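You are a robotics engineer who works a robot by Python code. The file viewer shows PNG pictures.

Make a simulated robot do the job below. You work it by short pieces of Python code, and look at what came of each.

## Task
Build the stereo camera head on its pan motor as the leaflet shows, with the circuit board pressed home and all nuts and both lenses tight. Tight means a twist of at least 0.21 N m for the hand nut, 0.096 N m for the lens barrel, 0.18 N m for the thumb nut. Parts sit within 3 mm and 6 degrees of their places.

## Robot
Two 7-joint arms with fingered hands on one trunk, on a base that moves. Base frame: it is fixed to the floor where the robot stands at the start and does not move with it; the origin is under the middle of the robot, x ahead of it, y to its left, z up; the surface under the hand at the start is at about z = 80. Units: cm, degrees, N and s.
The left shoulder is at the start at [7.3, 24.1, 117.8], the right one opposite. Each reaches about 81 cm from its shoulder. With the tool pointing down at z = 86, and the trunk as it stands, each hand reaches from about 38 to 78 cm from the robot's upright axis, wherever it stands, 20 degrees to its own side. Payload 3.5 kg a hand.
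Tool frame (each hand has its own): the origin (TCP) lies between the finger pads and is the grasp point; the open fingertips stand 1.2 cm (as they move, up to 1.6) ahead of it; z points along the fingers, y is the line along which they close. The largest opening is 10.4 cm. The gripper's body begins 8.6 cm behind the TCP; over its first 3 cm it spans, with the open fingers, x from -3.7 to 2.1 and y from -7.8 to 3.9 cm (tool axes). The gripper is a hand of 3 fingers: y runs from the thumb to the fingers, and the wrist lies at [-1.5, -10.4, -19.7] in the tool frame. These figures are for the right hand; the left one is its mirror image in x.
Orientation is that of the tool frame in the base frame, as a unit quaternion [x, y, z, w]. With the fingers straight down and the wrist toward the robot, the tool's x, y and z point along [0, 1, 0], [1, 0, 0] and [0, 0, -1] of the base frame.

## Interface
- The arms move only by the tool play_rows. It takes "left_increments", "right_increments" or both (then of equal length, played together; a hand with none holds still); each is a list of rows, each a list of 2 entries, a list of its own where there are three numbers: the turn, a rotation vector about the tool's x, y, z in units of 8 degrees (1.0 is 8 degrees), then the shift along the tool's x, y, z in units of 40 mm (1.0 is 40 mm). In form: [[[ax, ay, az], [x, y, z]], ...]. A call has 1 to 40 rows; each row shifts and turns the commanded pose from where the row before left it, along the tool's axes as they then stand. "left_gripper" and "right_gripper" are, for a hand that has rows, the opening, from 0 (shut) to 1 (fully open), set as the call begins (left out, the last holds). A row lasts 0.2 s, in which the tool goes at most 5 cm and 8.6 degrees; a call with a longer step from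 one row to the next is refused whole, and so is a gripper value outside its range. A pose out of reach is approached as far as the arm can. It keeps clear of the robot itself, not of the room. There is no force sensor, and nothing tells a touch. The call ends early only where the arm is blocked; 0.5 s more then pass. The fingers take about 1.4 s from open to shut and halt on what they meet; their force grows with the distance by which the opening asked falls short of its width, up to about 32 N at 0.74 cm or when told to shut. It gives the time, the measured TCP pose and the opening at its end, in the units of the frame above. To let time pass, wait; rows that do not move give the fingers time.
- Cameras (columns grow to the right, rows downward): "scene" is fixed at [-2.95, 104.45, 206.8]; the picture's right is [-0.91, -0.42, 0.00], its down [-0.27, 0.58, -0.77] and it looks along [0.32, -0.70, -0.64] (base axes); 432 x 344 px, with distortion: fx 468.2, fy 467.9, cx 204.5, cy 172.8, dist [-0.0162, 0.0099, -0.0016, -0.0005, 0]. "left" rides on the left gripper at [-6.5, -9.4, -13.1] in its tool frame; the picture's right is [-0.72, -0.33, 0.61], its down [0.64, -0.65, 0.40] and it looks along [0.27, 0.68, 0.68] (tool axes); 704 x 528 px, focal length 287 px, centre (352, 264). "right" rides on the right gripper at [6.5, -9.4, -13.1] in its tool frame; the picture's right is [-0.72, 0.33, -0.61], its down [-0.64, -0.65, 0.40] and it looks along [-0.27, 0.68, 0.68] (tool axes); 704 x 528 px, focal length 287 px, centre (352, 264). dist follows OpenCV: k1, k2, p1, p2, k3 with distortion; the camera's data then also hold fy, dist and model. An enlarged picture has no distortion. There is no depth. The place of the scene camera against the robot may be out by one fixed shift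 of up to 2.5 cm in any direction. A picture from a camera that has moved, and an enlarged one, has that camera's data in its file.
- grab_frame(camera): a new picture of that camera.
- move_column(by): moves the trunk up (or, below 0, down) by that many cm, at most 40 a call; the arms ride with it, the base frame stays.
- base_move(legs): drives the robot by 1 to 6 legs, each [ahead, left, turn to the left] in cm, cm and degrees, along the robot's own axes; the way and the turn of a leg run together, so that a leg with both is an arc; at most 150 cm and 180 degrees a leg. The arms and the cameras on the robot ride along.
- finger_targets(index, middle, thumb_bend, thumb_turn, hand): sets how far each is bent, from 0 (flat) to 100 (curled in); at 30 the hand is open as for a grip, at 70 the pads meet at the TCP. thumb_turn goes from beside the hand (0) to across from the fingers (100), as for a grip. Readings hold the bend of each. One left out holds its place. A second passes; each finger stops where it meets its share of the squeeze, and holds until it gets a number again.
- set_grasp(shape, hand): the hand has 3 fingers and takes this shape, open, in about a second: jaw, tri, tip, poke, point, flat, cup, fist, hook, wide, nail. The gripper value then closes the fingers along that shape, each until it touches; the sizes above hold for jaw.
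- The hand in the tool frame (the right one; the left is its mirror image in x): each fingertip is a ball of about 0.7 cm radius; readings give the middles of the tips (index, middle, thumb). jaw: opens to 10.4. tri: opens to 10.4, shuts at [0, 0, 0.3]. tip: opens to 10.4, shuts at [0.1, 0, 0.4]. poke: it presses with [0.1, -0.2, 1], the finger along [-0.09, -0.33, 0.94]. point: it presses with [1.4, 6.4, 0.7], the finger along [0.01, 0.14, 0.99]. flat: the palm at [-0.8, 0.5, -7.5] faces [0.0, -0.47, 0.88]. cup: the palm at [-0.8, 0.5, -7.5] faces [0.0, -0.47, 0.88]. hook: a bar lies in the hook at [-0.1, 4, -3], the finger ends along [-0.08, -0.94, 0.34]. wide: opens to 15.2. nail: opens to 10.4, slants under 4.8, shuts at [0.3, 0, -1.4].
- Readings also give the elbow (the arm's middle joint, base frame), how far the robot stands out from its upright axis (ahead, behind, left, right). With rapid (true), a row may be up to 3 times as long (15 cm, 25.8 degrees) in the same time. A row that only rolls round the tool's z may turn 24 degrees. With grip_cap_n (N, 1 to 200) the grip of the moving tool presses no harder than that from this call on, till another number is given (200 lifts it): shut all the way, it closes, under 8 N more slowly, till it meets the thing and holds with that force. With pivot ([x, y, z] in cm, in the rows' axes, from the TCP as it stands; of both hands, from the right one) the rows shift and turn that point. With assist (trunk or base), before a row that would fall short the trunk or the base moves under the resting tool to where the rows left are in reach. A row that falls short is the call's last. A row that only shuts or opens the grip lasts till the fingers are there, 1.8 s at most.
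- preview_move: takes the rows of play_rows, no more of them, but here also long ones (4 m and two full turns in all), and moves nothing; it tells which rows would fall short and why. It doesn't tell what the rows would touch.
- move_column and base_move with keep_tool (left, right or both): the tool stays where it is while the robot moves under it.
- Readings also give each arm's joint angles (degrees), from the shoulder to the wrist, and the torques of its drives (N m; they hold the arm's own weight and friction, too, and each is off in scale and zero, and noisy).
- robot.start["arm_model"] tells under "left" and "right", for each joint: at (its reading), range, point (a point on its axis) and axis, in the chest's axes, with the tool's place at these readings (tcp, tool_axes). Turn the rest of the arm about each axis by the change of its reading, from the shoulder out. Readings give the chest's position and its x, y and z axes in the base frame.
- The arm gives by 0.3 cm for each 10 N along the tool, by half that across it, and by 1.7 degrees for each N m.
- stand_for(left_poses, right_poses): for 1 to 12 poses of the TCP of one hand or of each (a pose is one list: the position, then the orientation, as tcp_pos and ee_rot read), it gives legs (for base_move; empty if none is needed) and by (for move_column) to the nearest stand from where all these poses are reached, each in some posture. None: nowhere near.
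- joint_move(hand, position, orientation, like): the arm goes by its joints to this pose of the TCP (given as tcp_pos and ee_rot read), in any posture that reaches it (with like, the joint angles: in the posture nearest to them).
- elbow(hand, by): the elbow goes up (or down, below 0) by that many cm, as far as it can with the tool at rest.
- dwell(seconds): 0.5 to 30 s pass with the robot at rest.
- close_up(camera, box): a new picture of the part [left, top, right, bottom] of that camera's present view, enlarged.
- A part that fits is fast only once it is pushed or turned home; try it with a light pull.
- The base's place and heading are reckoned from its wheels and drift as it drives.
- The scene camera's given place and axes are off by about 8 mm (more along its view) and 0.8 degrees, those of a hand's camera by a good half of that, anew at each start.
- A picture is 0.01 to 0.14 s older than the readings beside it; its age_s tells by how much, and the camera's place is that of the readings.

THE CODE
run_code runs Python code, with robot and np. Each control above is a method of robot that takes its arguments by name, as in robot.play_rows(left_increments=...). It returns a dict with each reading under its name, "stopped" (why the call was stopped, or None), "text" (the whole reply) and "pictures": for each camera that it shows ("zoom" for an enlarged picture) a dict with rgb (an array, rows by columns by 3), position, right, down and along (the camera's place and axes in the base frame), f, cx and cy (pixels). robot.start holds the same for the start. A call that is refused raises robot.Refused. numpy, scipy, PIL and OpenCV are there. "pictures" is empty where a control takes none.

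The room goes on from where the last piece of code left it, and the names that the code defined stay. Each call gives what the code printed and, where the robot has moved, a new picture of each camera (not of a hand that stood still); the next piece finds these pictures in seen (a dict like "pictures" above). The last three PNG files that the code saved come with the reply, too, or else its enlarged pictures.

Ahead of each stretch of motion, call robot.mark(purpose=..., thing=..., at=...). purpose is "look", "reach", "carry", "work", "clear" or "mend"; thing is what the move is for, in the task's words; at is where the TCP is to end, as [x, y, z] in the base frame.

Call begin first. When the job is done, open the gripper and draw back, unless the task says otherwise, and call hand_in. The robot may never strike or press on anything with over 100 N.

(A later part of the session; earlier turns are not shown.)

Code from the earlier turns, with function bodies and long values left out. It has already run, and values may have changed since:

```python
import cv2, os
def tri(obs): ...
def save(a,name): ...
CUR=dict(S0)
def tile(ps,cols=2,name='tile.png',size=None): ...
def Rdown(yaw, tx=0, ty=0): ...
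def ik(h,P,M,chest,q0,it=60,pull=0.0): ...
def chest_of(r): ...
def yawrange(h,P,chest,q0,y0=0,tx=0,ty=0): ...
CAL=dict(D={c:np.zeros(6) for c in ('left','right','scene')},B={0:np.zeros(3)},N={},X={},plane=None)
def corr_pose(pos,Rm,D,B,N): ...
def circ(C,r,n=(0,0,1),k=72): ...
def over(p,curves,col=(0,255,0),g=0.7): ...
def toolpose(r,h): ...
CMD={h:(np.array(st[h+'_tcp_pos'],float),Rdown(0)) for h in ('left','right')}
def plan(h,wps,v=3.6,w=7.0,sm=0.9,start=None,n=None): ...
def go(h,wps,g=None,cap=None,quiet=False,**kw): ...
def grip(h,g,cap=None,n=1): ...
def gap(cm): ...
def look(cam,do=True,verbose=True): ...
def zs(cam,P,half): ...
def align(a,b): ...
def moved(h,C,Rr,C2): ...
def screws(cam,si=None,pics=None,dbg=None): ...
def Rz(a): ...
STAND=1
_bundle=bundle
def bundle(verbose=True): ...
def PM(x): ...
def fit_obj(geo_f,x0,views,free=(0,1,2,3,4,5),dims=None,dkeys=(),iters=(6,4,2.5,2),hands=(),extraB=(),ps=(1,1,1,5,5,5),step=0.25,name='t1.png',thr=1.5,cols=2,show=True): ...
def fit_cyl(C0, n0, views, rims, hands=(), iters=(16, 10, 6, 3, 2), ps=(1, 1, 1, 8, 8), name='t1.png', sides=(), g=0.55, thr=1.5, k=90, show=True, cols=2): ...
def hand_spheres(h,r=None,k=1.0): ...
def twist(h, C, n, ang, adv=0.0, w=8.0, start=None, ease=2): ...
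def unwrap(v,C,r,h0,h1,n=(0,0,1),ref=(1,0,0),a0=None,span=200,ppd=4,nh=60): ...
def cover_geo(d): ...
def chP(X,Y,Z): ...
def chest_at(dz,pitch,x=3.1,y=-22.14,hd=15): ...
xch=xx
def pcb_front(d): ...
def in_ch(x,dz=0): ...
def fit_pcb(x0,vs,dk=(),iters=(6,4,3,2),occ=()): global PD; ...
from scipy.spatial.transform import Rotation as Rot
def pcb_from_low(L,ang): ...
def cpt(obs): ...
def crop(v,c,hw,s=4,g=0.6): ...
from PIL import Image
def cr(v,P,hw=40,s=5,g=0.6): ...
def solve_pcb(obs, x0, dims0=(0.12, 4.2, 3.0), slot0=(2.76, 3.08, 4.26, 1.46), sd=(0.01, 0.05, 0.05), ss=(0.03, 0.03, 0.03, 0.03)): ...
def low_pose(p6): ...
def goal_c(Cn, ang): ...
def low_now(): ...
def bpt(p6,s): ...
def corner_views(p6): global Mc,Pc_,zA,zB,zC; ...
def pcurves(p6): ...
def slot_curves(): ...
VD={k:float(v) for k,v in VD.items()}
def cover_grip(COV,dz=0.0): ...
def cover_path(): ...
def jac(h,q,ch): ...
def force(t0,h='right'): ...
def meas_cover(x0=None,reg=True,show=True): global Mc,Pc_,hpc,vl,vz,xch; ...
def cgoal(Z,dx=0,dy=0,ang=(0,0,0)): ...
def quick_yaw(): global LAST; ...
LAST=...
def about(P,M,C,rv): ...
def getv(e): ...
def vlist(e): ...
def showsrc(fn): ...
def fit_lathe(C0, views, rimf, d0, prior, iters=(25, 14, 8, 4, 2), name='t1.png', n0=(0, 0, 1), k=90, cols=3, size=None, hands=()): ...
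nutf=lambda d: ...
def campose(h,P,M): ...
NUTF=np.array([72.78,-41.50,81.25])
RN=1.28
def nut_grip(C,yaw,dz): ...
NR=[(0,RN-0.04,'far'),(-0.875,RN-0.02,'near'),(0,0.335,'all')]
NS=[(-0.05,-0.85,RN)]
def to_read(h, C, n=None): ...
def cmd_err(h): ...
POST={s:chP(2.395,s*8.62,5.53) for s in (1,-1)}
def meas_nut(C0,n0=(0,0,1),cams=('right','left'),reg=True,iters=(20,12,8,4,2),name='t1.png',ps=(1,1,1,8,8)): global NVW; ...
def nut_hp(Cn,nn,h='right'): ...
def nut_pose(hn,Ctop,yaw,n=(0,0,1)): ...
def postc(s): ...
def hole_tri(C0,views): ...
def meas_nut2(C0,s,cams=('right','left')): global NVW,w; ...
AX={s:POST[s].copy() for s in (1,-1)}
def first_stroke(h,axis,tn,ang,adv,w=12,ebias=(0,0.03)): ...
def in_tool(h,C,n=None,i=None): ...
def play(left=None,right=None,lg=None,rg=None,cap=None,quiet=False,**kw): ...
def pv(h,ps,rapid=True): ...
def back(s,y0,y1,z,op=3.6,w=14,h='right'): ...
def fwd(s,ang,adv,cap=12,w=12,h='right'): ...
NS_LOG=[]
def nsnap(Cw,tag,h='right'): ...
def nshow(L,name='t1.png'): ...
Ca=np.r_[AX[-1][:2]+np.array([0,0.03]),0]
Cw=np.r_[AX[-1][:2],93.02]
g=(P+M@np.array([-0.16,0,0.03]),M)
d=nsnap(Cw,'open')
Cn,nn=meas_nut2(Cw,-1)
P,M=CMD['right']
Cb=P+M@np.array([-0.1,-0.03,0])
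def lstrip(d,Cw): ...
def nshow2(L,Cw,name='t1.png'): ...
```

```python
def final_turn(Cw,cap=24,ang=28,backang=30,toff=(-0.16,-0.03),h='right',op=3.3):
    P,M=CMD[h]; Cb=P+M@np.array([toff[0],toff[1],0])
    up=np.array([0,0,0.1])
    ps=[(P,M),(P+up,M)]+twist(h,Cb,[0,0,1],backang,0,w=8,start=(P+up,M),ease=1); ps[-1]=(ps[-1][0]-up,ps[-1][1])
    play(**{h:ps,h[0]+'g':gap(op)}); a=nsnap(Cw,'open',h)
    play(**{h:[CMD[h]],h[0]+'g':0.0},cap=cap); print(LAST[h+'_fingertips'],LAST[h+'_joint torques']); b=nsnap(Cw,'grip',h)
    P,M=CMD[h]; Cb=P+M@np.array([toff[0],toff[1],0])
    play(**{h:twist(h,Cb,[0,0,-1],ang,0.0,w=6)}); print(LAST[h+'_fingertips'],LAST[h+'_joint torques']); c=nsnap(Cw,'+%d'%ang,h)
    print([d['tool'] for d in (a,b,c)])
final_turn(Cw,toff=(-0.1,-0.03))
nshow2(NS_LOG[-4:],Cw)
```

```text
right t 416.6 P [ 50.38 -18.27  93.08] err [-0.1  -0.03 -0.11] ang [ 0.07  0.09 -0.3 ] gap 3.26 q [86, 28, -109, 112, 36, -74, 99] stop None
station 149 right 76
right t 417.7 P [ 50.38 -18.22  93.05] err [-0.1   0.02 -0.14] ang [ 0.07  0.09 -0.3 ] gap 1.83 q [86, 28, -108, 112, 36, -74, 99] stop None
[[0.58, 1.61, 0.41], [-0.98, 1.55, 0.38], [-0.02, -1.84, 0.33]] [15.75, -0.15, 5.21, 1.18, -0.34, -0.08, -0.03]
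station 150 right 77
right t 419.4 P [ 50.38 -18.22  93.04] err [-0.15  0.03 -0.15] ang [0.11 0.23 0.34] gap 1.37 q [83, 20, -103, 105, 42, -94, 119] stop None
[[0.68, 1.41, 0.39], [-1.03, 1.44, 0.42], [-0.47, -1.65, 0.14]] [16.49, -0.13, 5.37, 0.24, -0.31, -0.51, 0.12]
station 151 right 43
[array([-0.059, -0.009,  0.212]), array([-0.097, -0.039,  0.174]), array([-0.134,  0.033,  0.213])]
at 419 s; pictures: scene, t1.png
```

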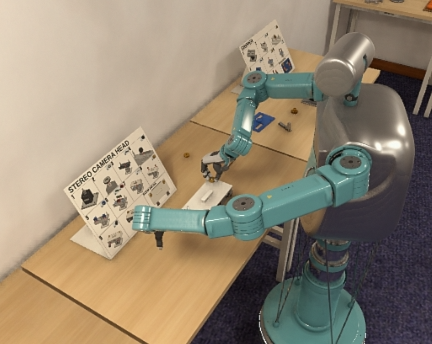

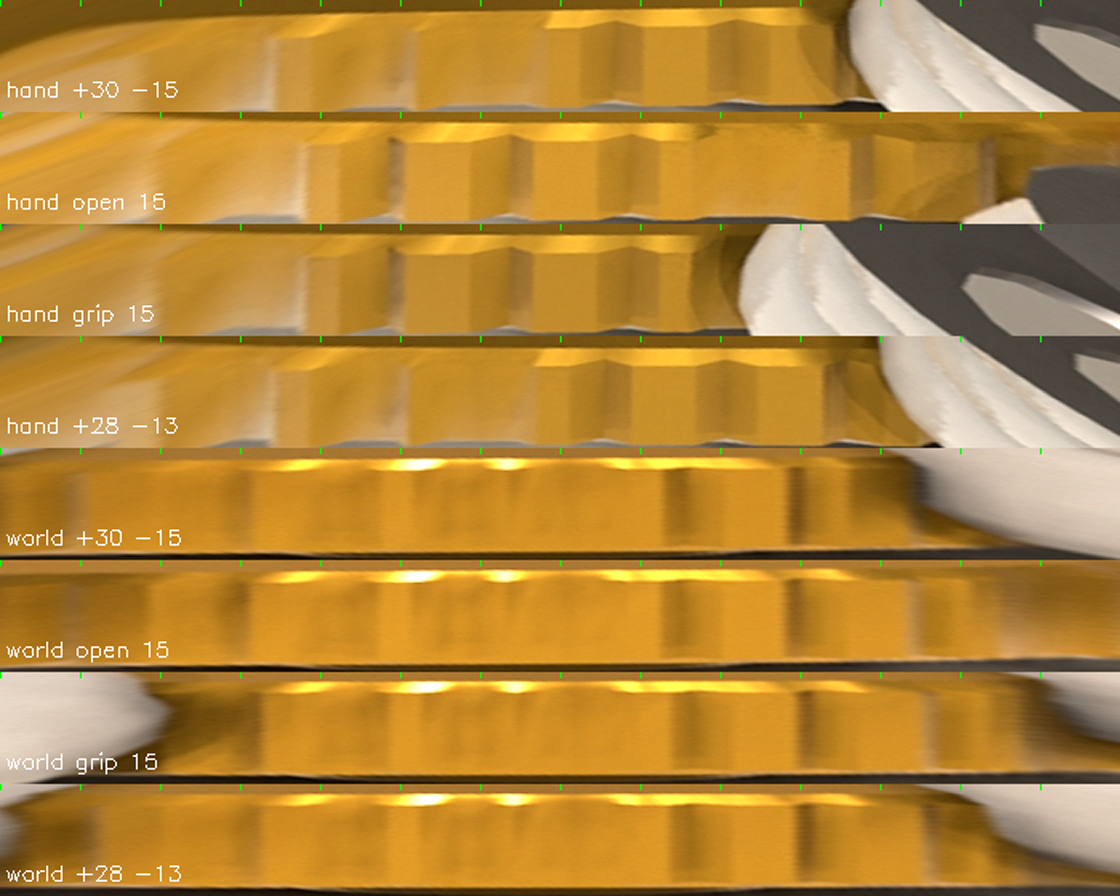

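```python
showsrc(chest_at); showsrc(ik)
q=np.array([70,20,-85,90,30,-90,90.])
for (x_,y_,hd,dz,pt) in ((2.92,-22.17,14.9,9,4.7),(2.92,-22.17,14.9,0,8.6),(2.92,-22.17,14.9,-6,11),(2.92,-12,14.9,9,4.7),(2.92,-12,14.9,0,8.6),(2.92,-22.17,35,9,4.7),(2.92,-17,25,9,4.7),(2.92,-8,14.9,9,4.7)):
    ch=chest_at(dz,pt,x_,y_,hd)
    yr=yawrange('right',chP(2.395,8.62,5.6),ch,q,30); fr=yawrange('right',np.array([72.78,-41.5,81.3]),ch,q,0)
    print((x_,y_,hd,dz),[a[0] if not isinstance(a,(str,float)) else a for a in yr],'far',[a[0] if not isinstance(a,(str,float)) else a for a in fr])
ql=np.array(LAST['left_joint angles'])
print('left hand',yawrange('left',chP(2.395,8.62,5.6),chest_of(LAST),ql,-30))
```

```text
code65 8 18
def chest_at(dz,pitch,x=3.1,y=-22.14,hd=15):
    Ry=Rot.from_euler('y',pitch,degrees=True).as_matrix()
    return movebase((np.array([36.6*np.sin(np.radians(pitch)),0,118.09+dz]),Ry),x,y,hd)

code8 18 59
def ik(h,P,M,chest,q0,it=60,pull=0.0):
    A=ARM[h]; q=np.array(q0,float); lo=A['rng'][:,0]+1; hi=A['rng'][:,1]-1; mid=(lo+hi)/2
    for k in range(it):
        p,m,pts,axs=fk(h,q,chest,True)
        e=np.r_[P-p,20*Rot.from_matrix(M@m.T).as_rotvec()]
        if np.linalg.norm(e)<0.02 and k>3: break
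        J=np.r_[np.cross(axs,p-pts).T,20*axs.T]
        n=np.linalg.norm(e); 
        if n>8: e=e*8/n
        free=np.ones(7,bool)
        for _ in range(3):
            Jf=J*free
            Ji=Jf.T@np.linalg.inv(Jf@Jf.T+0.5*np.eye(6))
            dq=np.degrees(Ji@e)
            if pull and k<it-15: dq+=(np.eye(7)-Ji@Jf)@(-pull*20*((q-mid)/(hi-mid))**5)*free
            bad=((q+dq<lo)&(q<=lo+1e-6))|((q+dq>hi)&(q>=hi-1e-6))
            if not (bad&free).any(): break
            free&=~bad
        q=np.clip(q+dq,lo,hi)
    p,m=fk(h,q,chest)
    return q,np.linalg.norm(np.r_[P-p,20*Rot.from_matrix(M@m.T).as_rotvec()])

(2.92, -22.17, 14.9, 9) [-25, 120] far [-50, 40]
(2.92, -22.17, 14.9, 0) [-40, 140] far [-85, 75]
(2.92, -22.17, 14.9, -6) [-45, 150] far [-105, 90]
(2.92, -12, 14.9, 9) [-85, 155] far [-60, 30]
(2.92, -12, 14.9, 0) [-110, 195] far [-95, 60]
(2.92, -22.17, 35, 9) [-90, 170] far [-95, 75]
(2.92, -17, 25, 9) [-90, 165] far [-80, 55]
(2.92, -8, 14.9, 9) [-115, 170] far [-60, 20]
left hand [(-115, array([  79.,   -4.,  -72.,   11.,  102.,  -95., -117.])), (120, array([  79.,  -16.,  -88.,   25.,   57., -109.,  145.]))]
at 419 s; pictures: none, as the robot has not moved
```

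```python
P,M=CMD['right']
robot.mark(purpose='clear',thing='thumb nut',at=[float(v) for v in P+np.array([0,0,2.5])])
play(right=[(P,M),(P+np.array([0,0,0.15]),M),(P+np.array([0,0,0.9]),M),(P+np.array([0,0,2.2]),M)],rg=gap(3.5),cap=10,quiet=True)
G1=nut_grip(NUTF,16,3.4); G0=nut_grip(NUTF,16,0.1)
robot.mark(purpose='reach',thing='thumb nut',at=[float(v) for v in G0[0]])
ps=plan('right',[(P+np.array([2,-4,3.5]),Rdown(-8),3.0,6),(np.array([63,-35,93]),Rdown(6),3.6,6),(G1[0]+np.array([-1.5,0.5,2.2]),Rdown(15),3.4,6),(G1[0],G1[1],1.8,5)])
ok,t=pv('right',ps+[G0]); print(len(ps),t)
if ok:
    r=play(right=ps)
    for c in ('left','right'): look(c,do=False); screws(c)
    bundle(False)
    va=zs('right',NUTF-[0,0,0.4],50); vb=zs('left',NUTF-[0,0,0.4],9)
    Ch=hole_tri(NUTF,[va,vb])
    C,n=fit_cyl(Ch,(0,0,1),[va,vb],NR,hand_spheres('right'),sides=NS,iters=(10,6,4,2),ps=(0.2,0.2,0.2,0.002,0.002),name='t1.png')
    print(in_tool('right',C))
```

```text
14 every row is in reach
right fingertips at the last pose, as now bent (base frame): [[74.8, -40.1, 80.9], [75.3, -41.7, 80.9], [70.3, -42.1, 81.0]]
right t 424.6 P [ 72.66 -41.43  84.55] err [-0.08 -0.07 -0.1 ] ang [-0.23 -0.11 -0.06] gap 3.45 q [79, 40, -113, 56, 75, -22, 34] stop None
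station 152 left 44
station 153 right 0
hole [ 72.872 -41.574  81.175] [[1.7, -1.9], [1.5, -0.2]]
cyl [ 72.858 -41.58   81.178] n [-0. -0.  1.] tilt 0.0
[-0.25   0.132  3.425]
at 425 s; pictures: scene, right, t1.png
```

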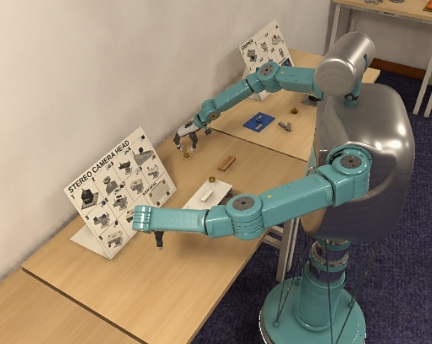

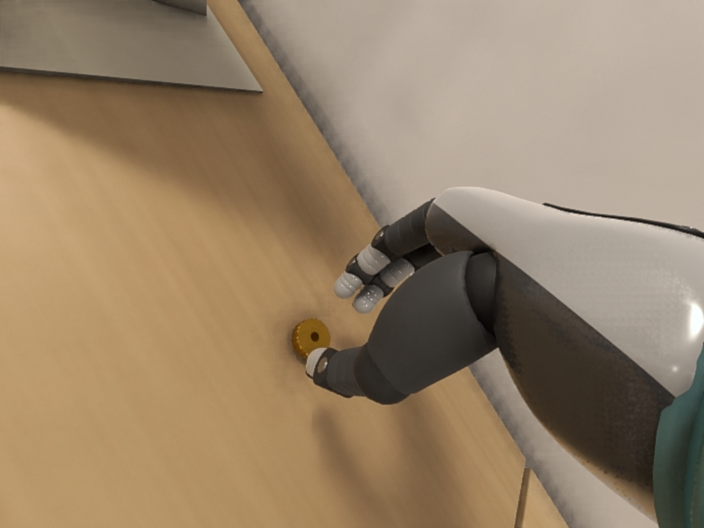

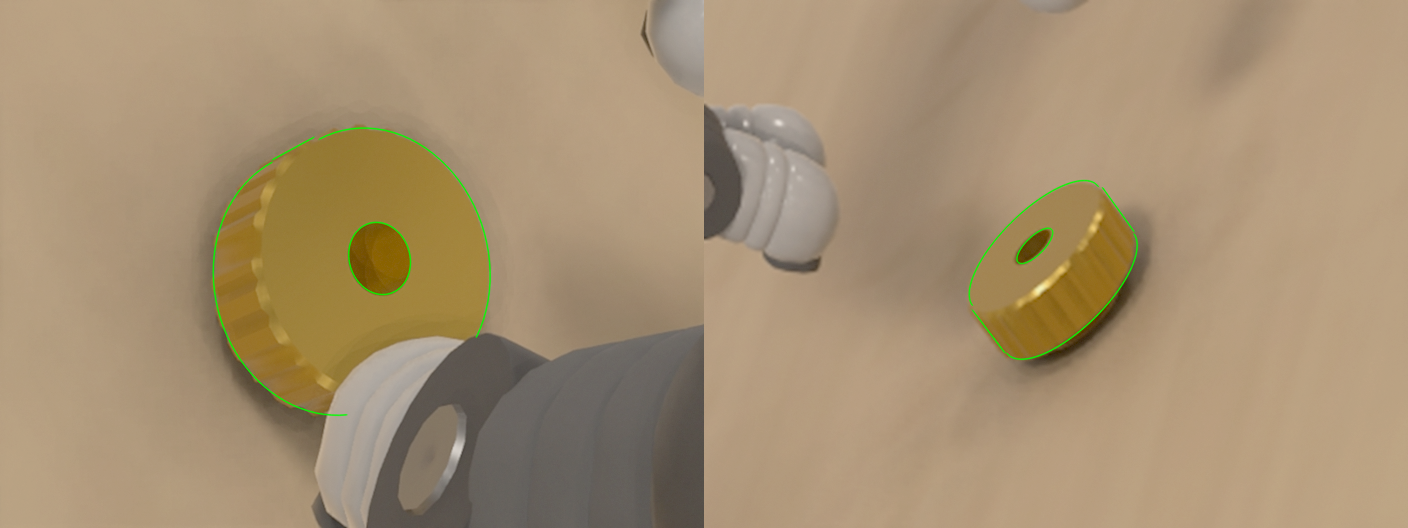

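```python
P,M=CMD['right']; Pg=P+M@np.array([-0.11,0.19,3.40])
t0=np.array(LAST['right_joint torques'])
r=go('right',[(Pg+np.array([0,0,1.2]),M,1.2,3),(Pg,M,0.45,3)],g=gap(3.25),cap=10)
print(force(t0),LAST['right_fingertips'])
look('right',do=False); bundle(False)
va=zs('right',C-[0,0,0.4],50)
C1,_=fit_cyl(C,(0,0,1),[va],NR,hand_spheres('right'),sides=NS,iters=(14,8,4,2),ps=(0.3,0.3,0.002,0.002,0.002),name='t1.png'); print(in_tool('right',C1))
```

```text
right t 426.2 P [ 72.9  -41.35  81.42] err [-0.05  0.06  0.17] ang [-0.14 -0.18 -0.15] gap 3.28 q [74, 36, -110, 46, 82, -19, 24] stop None
[ 3.3  0.4 -3.8] [[0.7, 2.24, 0.39], [-1.11, 2.32, 0.45], [-0.03, -2.55, 0.3]]
station 154 right 0
cyl [ 72.846 -41.434  81.178] n [ 0. -0.  1.] tilt 0.0
[-0.171 -0.105 -0.007]
at 426 s; pictures: scene, right, t1.png
```

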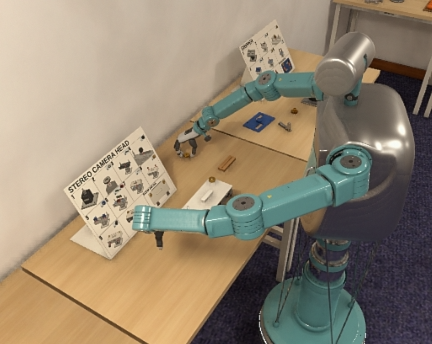

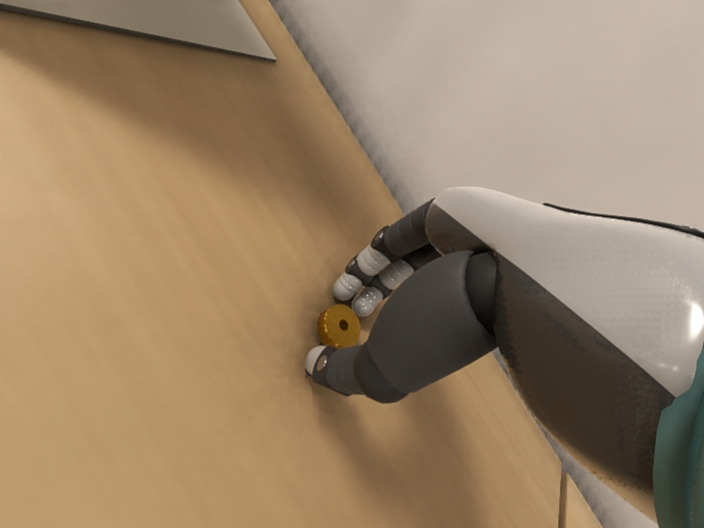

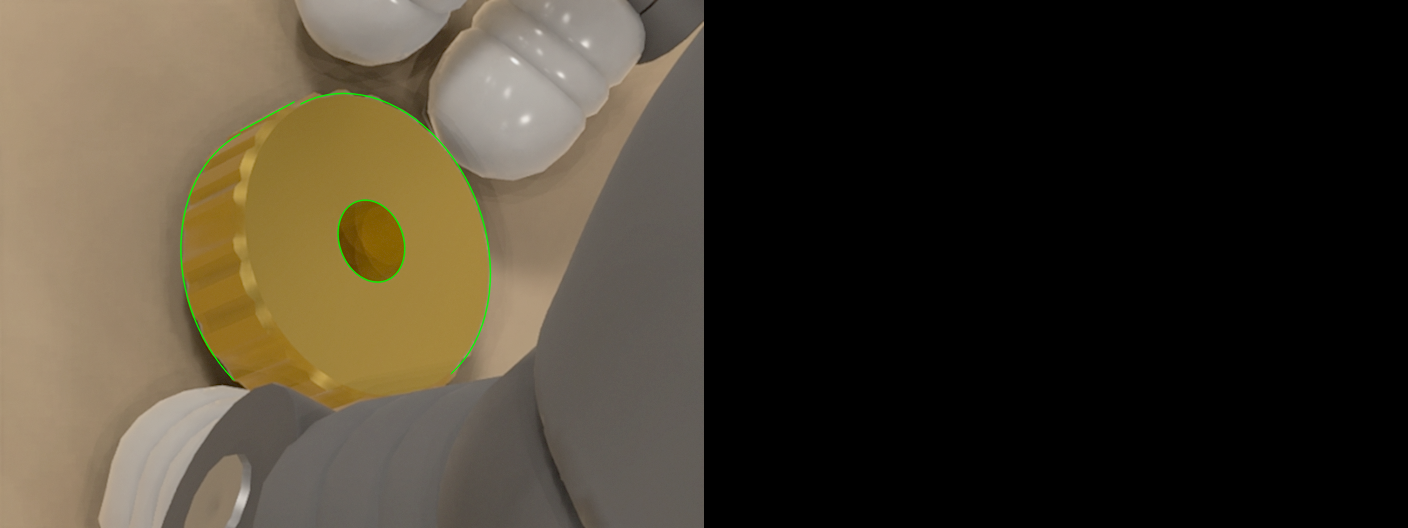

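```python
Pg2=Pg+np.array([0,0,0.19])
play(right=[(Pg2,M)],quiet=True)
r=grip('right',0.0,cap=10)
robot.mark(purpose='carry',thing='thumb nut',at=[float(v) for v in POST[1]+np.array([0,0,0.6])])
if 1.5<LAST['right_finger_gap']<2.4:
    ps=plan('right',[(Pg2+np.array([0,0,0.7]),M,0.5,2),(Pg2+np.array([-1.5,0.6,3.5]),M,2.0,3),(np.array([58.0,-31.0,97.0]),M,3.4,3)])
    ok,t=pv('right',ps); print(t)
    r=play(right=ps); print(LAST['right_fingertips'])
    look('right',do=False); bundle(False)
    P,M=CMD['right']; Cq=P+M@np.array([-0.15,-0.08,0.05])
    va=zs('right',Cq-[0,0,0.4],50); save(va['rgb'],'t1.png')
```

```text
right t 427.7 P [ 72.85 -41.43  81.33] err [-0.1  -0.02 -0.11] ang [-0.14 -0.18 -0.15] gap 1.9 q [74, 36, -110, 47, 82, -19, 25] stop None
  tips [[0.61, 1.55, 0.36], [-1.14, 1.63, 0.34], [0.01, -1.78, 0.28]] bend [63.0, 63.0, 62.0, 100.0]
every row is in reach
right fingertips at the last pose, as now bent (base frame): [[59.3, -29.9, 96.5], [59.8, -31.5, 96.5], [56.2, -31.4, 96.6]]
right t 430.8 P [ 58.06 -30.98  96.99] err [ 0.06  0.02 -0.01] ang [-0.14 -0.18 -0.15] gap 1.84 q [94, 52, -109, 113, 43, -59, 78] stop None
[[0.63, 1.52, 0.45], [-1.11, 1.52, 0.36], [0.02, -1.75, 0.27]]
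station 155 right 45
at 431 s; pictures: scene, right, t1.png
```

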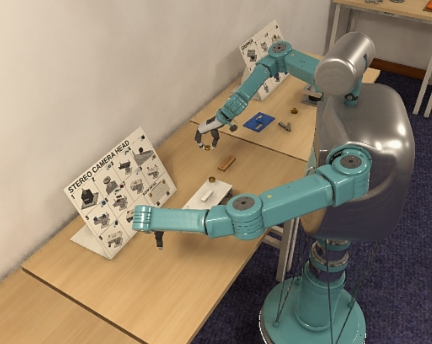

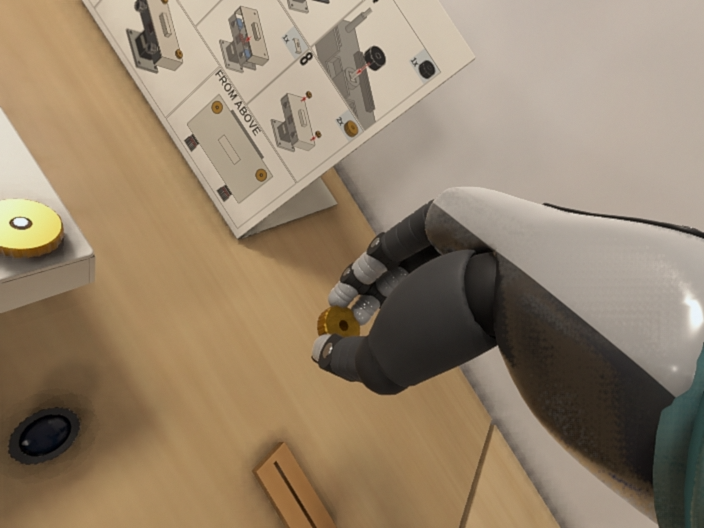

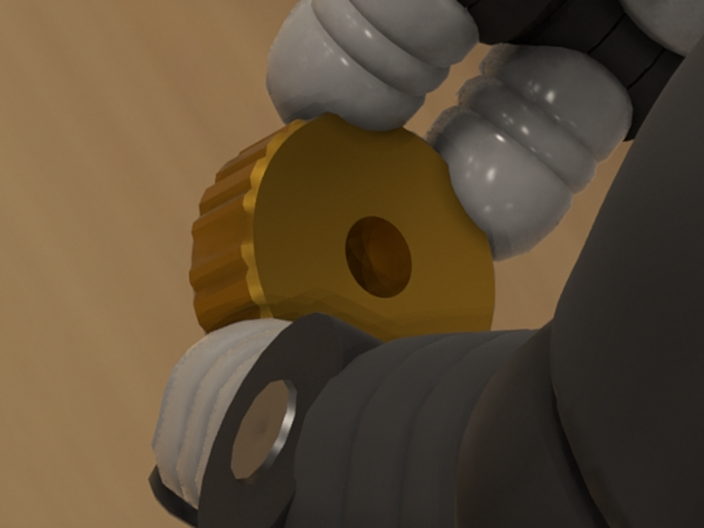

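```python
showsrc(corr_pose); showsrc(_bundle); showsrc(screws)
E0={h:(cmd_err(h),toolpose(LAST,h)[1]@CMD[h][1].T) for h in ('left','right')}; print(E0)
B0=np.array(LAST['robot x, y, heading'])
r=robot.base_move(legs=[[2.8,10.6,0]]); LAST=r
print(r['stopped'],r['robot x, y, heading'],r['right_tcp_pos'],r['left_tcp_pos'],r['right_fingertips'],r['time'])
```

```text
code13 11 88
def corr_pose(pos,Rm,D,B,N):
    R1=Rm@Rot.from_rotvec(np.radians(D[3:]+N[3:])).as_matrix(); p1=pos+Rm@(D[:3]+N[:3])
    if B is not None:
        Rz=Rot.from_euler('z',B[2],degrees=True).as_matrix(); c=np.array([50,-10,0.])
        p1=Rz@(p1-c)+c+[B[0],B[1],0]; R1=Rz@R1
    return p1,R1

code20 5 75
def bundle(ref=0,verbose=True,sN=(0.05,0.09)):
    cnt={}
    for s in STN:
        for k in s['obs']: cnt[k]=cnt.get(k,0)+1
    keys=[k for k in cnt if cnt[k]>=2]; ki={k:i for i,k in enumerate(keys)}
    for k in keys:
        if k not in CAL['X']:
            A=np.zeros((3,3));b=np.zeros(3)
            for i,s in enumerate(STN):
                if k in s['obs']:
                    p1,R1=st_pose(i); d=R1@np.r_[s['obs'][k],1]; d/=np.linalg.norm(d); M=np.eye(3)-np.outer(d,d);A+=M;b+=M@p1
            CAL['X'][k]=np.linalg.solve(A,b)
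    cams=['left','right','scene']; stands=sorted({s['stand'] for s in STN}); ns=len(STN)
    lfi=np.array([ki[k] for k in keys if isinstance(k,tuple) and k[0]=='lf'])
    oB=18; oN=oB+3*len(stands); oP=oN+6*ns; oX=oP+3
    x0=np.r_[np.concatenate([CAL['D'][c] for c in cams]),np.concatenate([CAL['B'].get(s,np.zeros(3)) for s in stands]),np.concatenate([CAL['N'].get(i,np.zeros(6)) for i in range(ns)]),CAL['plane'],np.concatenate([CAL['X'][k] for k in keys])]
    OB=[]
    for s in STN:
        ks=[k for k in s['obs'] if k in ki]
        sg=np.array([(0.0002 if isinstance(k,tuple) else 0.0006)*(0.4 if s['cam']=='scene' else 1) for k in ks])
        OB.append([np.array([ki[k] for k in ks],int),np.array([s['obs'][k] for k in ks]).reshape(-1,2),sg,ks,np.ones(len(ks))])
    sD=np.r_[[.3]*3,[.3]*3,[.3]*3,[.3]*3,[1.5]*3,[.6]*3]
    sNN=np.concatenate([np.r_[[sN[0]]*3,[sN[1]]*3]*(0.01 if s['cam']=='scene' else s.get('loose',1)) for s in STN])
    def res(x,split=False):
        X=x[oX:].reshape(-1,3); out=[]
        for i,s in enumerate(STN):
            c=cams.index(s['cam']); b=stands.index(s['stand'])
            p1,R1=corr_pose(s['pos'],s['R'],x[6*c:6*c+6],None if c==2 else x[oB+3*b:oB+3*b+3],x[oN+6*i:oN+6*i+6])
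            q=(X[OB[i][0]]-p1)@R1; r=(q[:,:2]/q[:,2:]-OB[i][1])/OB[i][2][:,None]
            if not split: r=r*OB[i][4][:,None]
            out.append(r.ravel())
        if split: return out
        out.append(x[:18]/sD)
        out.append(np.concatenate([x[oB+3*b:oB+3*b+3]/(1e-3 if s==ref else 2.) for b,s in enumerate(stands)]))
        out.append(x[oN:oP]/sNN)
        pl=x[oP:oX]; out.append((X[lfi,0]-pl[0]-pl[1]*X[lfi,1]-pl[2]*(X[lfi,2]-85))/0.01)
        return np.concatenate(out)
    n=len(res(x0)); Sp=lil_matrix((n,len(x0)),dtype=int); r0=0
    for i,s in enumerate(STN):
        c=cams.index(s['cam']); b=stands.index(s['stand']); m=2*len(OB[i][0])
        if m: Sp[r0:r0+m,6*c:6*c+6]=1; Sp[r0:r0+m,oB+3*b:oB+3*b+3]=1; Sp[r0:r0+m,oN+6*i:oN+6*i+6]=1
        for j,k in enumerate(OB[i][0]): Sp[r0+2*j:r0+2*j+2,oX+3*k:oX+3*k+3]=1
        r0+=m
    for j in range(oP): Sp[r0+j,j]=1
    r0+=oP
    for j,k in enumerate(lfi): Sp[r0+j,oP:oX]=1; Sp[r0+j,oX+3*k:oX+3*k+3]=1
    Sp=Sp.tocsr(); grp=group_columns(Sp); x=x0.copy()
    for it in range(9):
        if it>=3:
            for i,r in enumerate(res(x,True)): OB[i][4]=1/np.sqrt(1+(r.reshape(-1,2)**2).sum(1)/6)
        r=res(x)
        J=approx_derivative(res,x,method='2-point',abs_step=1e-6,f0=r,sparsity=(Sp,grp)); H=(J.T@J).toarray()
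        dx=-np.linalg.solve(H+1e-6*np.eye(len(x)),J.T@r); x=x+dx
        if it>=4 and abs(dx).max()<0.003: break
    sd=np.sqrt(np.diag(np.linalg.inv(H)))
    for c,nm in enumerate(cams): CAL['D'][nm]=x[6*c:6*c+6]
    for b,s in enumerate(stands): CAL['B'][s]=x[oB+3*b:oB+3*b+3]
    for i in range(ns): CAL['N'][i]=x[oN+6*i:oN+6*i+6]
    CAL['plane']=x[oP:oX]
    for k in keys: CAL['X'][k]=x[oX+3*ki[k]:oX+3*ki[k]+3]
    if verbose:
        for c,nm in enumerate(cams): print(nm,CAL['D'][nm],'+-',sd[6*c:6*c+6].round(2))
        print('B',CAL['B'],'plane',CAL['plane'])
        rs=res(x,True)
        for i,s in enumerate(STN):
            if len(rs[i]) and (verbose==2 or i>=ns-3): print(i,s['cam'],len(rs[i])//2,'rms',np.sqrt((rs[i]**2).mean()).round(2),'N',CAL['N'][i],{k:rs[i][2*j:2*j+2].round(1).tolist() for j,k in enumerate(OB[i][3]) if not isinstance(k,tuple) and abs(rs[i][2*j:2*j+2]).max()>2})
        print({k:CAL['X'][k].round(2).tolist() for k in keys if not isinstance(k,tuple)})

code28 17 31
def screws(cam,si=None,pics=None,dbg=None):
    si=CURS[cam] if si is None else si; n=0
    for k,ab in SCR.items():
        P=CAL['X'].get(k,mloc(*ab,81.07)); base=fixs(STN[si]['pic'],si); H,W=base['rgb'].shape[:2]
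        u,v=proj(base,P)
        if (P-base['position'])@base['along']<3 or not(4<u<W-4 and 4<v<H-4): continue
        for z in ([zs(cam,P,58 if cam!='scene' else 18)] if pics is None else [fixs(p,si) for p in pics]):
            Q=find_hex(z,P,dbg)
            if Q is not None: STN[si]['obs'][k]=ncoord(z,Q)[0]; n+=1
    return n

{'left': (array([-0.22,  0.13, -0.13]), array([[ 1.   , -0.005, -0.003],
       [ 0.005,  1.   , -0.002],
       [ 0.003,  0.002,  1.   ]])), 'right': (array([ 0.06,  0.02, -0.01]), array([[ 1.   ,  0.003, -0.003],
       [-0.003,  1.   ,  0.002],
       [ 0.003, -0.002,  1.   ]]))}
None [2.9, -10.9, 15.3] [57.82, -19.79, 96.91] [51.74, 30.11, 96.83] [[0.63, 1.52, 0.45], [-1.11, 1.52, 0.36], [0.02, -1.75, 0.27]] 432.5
at 432 s; pictures: scene, right, left
```

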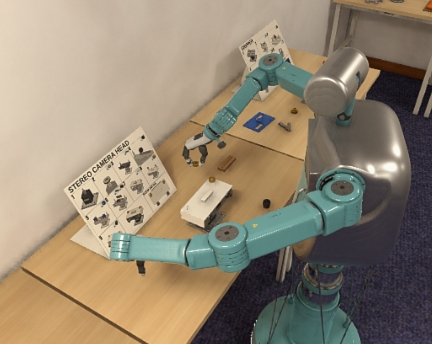

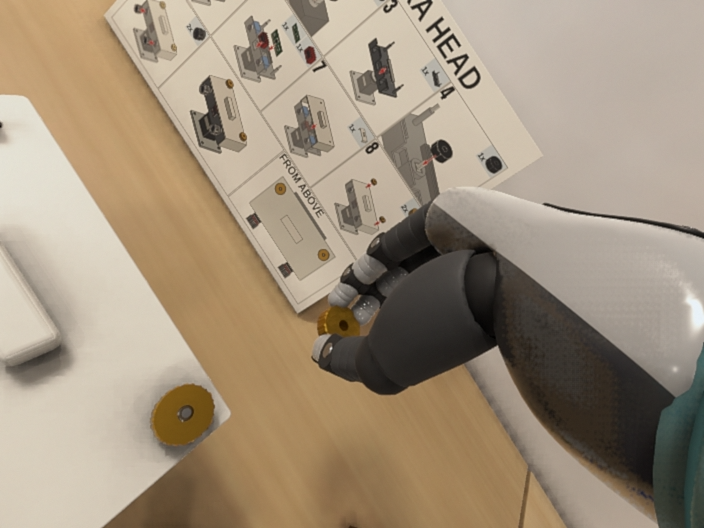

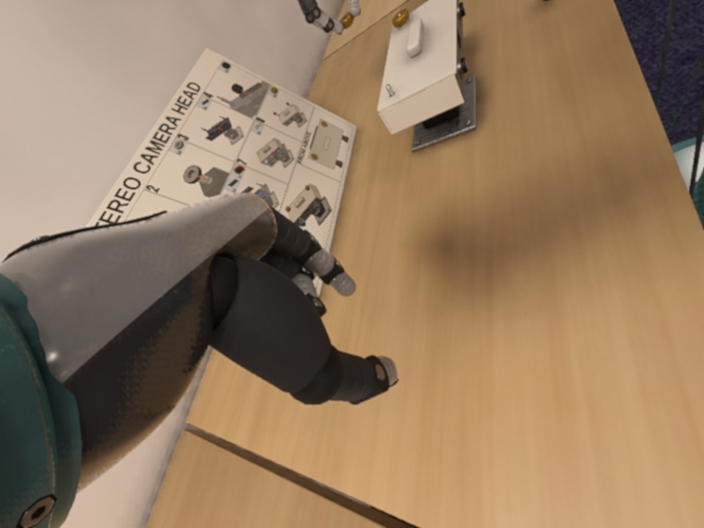

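```python
def after_base(B0):
    global STAND
    B1=np.array(LAST['robot x, y, heading']); Rr=Rz(B1[2]-B0[2])
    for h in ('left','right'):
        P,M=CMD[h]; CMD[h]=(Rr@(P-np.r_[B0[:2],0])+np.r_[B1[:2],0],Rr@M)
        Pt,Mt=toolpose(LAST,h); print(h,'err',np.round(Pt-CMD[h][0],2),np.round(np.degrees(Rot.from_matrix(Mt@CMD[h][1].T).as_rotvec()),2))
    STAND+=1; CAL['B'][STAND]=np.zeros(3)
print(Rz(30))
after_base(B0)
for c in ('left','right'): look(c,do=False)
bundle(False)
for c in ('left','right'): print(screws(c))
bundle(True)
def shift_old(P,B):
    c=np.array([50,-10,0.]); return Rz(B[2])@(np.array(P)-c)+c+[B[0],B[1],0]
Bs=CAL['B'][STAND-1]
xch=np.r_[shift_old(xch[:3],Bs),xch[3:5],xch[5]+Bs[2]]; Pc_,Mc=PM(xch); print(xch)
xcov=np.r_[chP(0,0,4.24),0,0,xch[5]]
vs_=[zs('right',chP(0,-6,4),150),zs('left',chP(0,3,3),75)]
xcov=fit_obj(cover_geo,xcov,vs_,dims=VD,iters=(8,4,2),hands=hand_spheres('right',k=1.15),name='t1.png',ps=(1,1,1,0.2,0.2,2)); in_ch(xcov)
```

```text
[[ 0.866 -0.5    0.   ]
 [ 0.5    0.866  0.   ]
 [ 0.     0.     1.   ]]
left err [ 0.05 -0.5  -0.17] [ 0.11 -0.19 -0.02]
right err [-0.22 -0.44 -0.09] [-0.14 -0.18 -0.46]
station 156 left 75
station 157 right 79
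2
0
left [-0.02  -0.132  0.009 -0.288 -0.178  0.028] +- [0.02 0.01 0.02 0.02 0.02 0.02]
right [ 0.306  0.003  0.677  0.025 -0.068  0.096] +- [0.02 0.01 0.02 0.02 0.02 0.02]
scene [ 0.458 -0.773 -0.176  0.156 -0.126  0.558] +- [0.13 0.08 0.08 0.02 0.05 0.04]
B {0: array([-0.042,  0.082,  0.168]), 1: array([ 0.007, -0.042,  0.044]), 2: array([0., 0., 0.])} plane [71.21   0.105  0.58 ]
155 right 45 rms 0.71 N [ 0.038 -0.007 -0.092  0.003 -0.035 -0.081] {}
156 left 77 rms 0.65 N [-0.015  0.038 -0.097  0.034  0.03  -0.007] {}
157 right 79 rms 0.59 N [ 0.111  0.02  -0.024 -0.063 -0.006 -0.007] {}
{'stud': [48.93, -9.49, 90.57], 'scrFL': [53.45, -5.15, 81.08], 'plFL': [54.54, -4.28, 80.63], 'bear': [51.61, 17.57, 80.81], 'scrFR': [52.15, -14.86, 81.08], 'scrNR': [44.41, -13.83, 81.08], 'c_postN': [61.56, -28.2, 85.52], 'c_postF': [78.73, -29.85, 85.44], 'c_h1': [70.82, -30.82, 81.36], 'c_h2': [70.67, -32.08, 81.36], 'c_h3': [69.11, -31.95, 81.36], 'c_h4': [69.25, -30.74, 81.27], 'c_pNR': [60.36, -26.53, 80.47], 'c_tnF': [72.93, -41.58, 81.19], 'c_sNR': [65.75, -27.67, 81.38], 'c_sFR': [74.8, -28.5, 81.44], 'scrNL': [45.72, -4.11, 81.08]}
[48.908 -9.484 87.557  0.006  0.258 -5.928]
pose [48.9  -9.38 91.83 -0.06  0.27 -6.08] {}
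in chassis [-0.04  0.1   4.27 -0.07  0.01 -0.15]
at 432 s; pictures: t1.png
```

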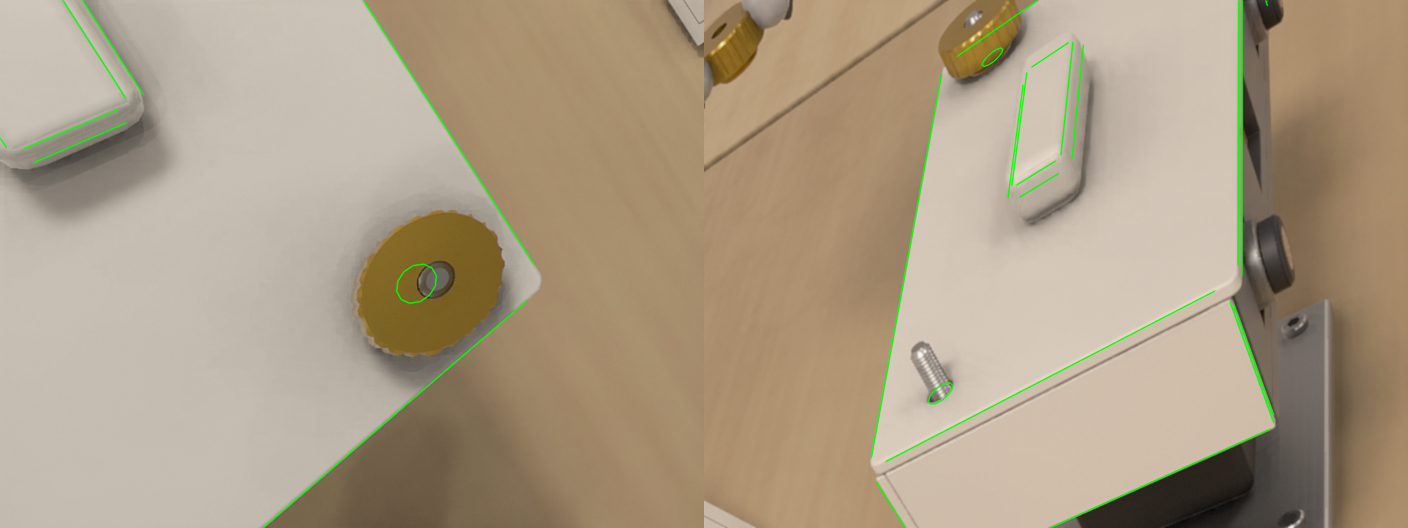

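```python
Pt,Mt=toolpose(LAST,'right'); CMD['right']=(Pt-np.array([0.06,0.02,-0.05]),Rdown(16.1))
Pt,Mt=toolpose(LAST,'left'); CMD['left']=(Pt-E0['left'][0],Rz(-0.3)@CMD['left'][1])
xch=np.array([48.9,-9.47,87.58,0,0.1,-6.05]); Pc_,Mc=PM(xch)
POST={s:chP(2.395,s*8.62,5.53) for s in (1,-1)}
hn=(np.array([-0.15,-0.08,0.05]),np.array([-0.03,0,-1.0]))
gA=nut_pose(hn,POST[1]+[0,0,3.4],16); gB=nut_pose(hn,POST[1]+[0,0,1.85],16)
ps=plan('right',[(gA[0]+np.array([0.6,-2,0.3]),gA[1],3.4,4),(gA[0]+np.array([0,0,-0.5]),gA[1],1.5,4),(gB[0],gB[1],0.8,4)])
ok,t=pv('right',ps); print(t)
r=play(right=ps); print(LAST['right_fingertips'])
Cn,nn=meas_nut2(POST[1]+[0,0,1.8],1); print(in_tool('right',Cn,nn))
w=[zs(c,POST[1]+[0,0,-0.3],1000/np.linalg.norm(CUR[c]['position']-POST[1])) for c in ('right','left')]
tile([over(v,postc(1)) for v in w],2,'t2.png')
```

```text
every row is in reach
right fingertips at the last pose, as now bent (base frame): [[53.7, 0.0, 94.5], [54.2, -1.6, 94.5], [50.8, -1.4, 94.6]]
right t 435.0 P [52.48 -0.98 94.84] err [ 0.25  0.   -0.16] ang [-0.07 -0.1  -0.31] gap 1.83 q [88, 17, -106, 99, 42, -74, 94] stop None
[[0.63, 1.52, 0.45], [-1.13, 1.47, 0.24], [0.12, -1.83, 0.3]]
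station 158 right 51
station 159 left 75
hole [52.453 -1.28  94.785] [[-0.6, 0.4], [-0.8, -0.1]]
cyl [52.459 -1.289 94.779] n [-0.006  0.041  0.999] tilt 2.4
nut bottom rel post [ 0.266 -0.188  0.474]
(array([-0.209, -0.058,  0.146]), array([ 0.009,  0.007, -1.   ]))
at 435 s; pictures: scene, right, t1.png, t2.png
```

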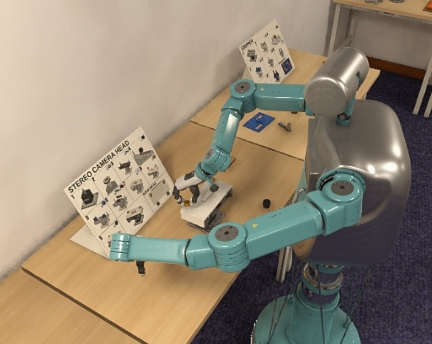

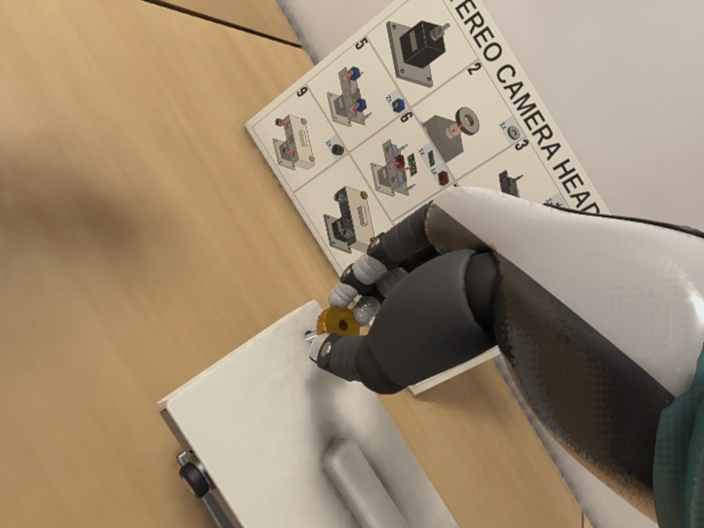

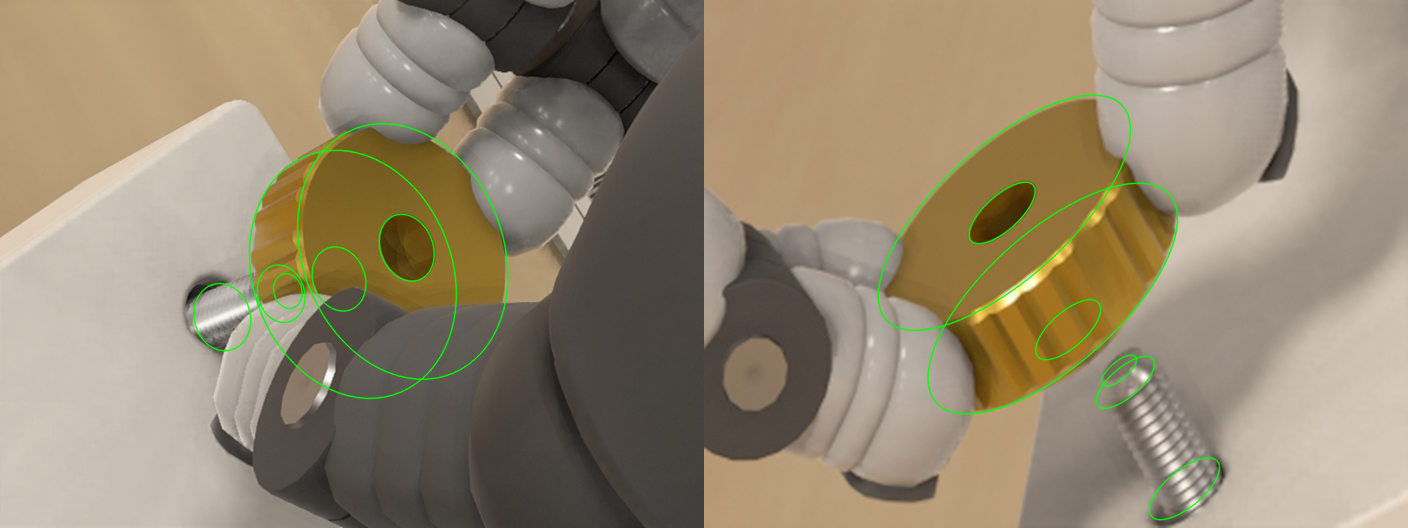

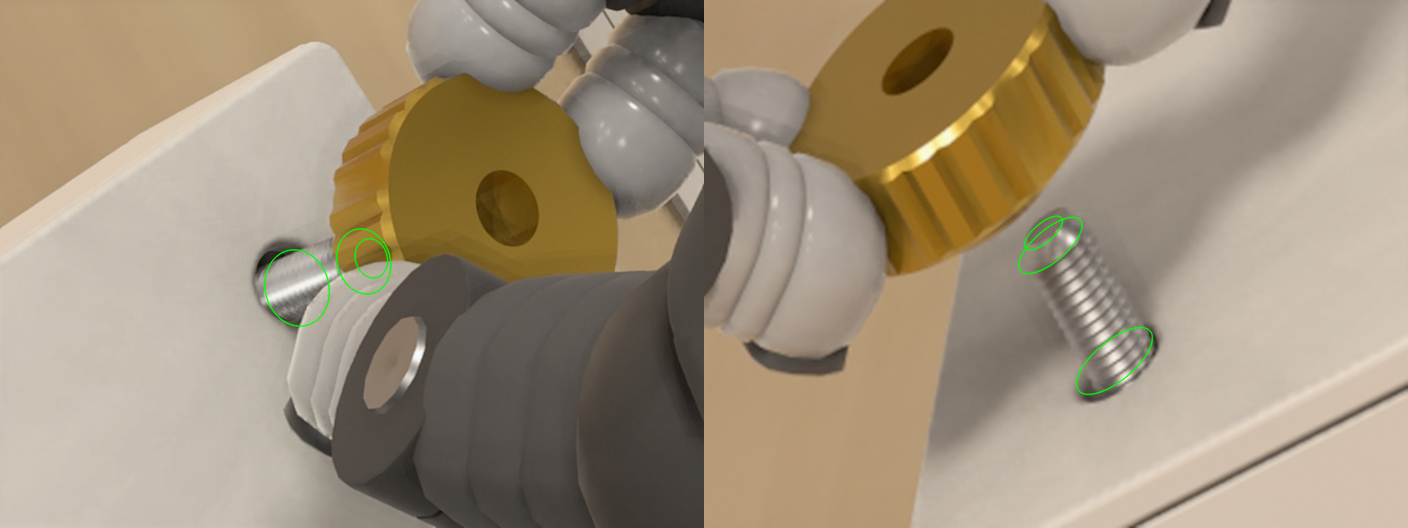

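```python
o=tri([(w[0],290,281.5),(w[1],414,365)]); print(o, o[0]-chP(2.395,8.62,4.27))
d=o[0]-chP(2.395,8.62,4.27); POST[1]=POST[1]+np.array([d[0],d[1],0])*0.8
def postc(s): return [circ(POST[s]+[0,0,z-5.53],rr) for z,rr in ((4.27,0.39),(5.41,0.3),(5.55,0.18))]
tile([over(v,postc(1)) for v in w],2,'t2.png')
g=moved('right',Cn,align(nn,[0,0,1]),POST[1]+[0,0,1.2+0.22])
r=go('right',[(g[0],g[1],0.2,1)],sm=0.6)
Cn,nn=meas_nut2(POST[1]+[0,0,1.4],1); print(in_tool('right',Cn,nn))
```

```text
(array([52.165, -1.053, 91.851]), [array([-0.4,  0.3]), array([-0.6, -0. ])]) [-0.033  0.098  0.005]
right t 436.2 P [52.15 -0.71 94.73] err [ 0.2   0.07 -0.03] ang [-0.2  -0.11 -0.15] gap 1.69 q [87, 18, -105, 100, 41, -73, 95] stop None
station 160 right 52
station 161 left 75
hole [52.202 -1.002 94.437] [[0.0, -0.0], [0.0, 0.0]]
cyl [52.208 -1.01  94.436] n [-0.012  0.001  1.   ] tilt 0.7
nut bottom rel post [0.049 0.062 0.131]
(array([-0.213, -0.063,  0.139]), array([ 0.012, -0.005, -1.   ]))
at 436 s; pictures: scene, t2.png, t1.png
```

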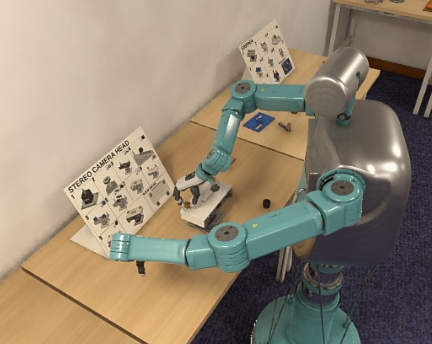

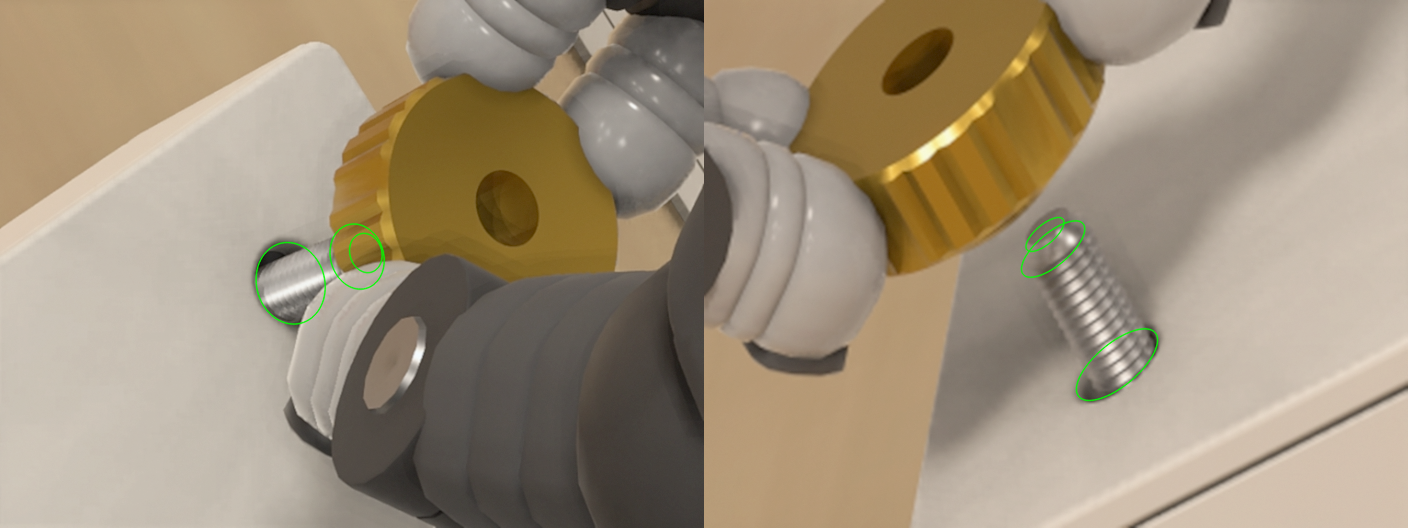

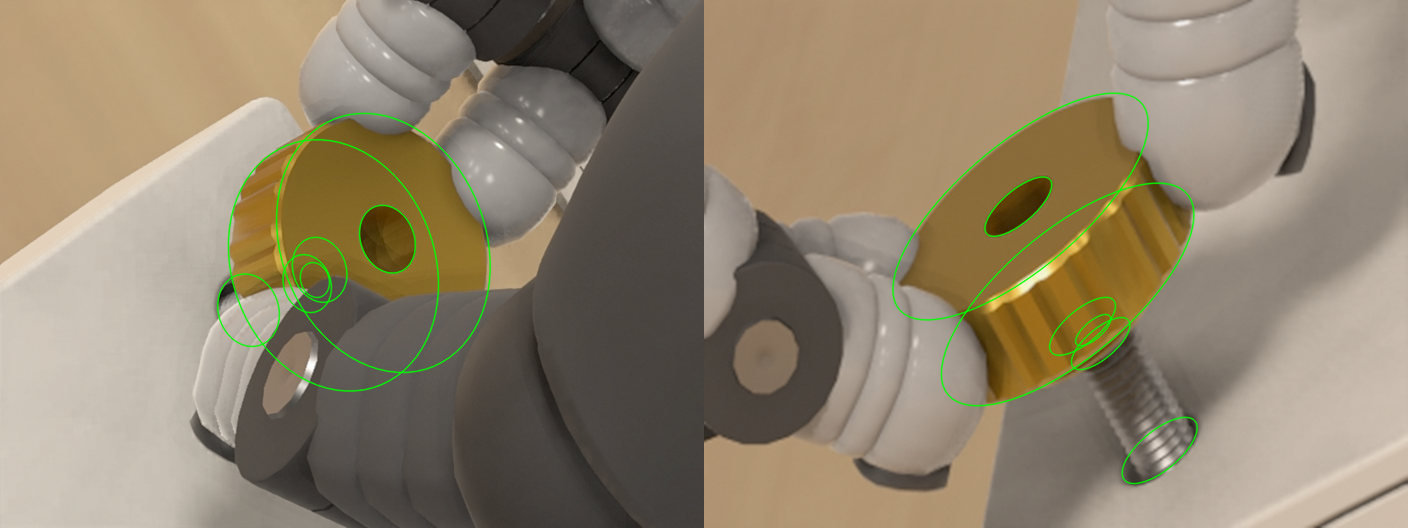

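```python
t0=np.array(LAST['right_joint torques']); P,M=CMD['right']; z0=toolpose(LAST,'right')[0][2]
d=np.array([-0.07,-0.06,0])
r=play(right=[(P+d+np.array([0,0,-0.02]),M)]+[(P+d+np.array([0,0,-0.11*k]),M) for k in range(1,7)])
print(force(t0),LAST['right_fingertips'])
Cn,nn=meas_nut2(Cn+d+[0,0,-0.66],1); print(in_tool('right',Cn,nn))
```

```text
right t 438.0 P [52.12 -0.83 93.94] err [ 0.24  0.01 -0.16] ang [-0.27 -0.2  -0.31] gap 1.77 q [87, 18, -106, 99, 40, -73, 95] stop None
[ 1.5  2.  -3.1] [[0.56, 1.25, 0.33], [-1.06, 1.45, 0.25], [-0.08, -1.43, 0.22]]
station 162 right 53
station 163 left 75
hole [52.235 -1.114 93.909] [[-0.2, 0.2], [-0.3, -0.1]]
cyl [52.245 -1.123 93.906] n [ 0.03  -0.015  0.999] tilt 1.9
nut bottom rel post [ 0.035 -0.032 -0.399]
(array([-0.304,  0.016,  0.132]), array([-0.016,  0.031, -0.999]))
at 438 s; pictures: scene, right, t1.png
```

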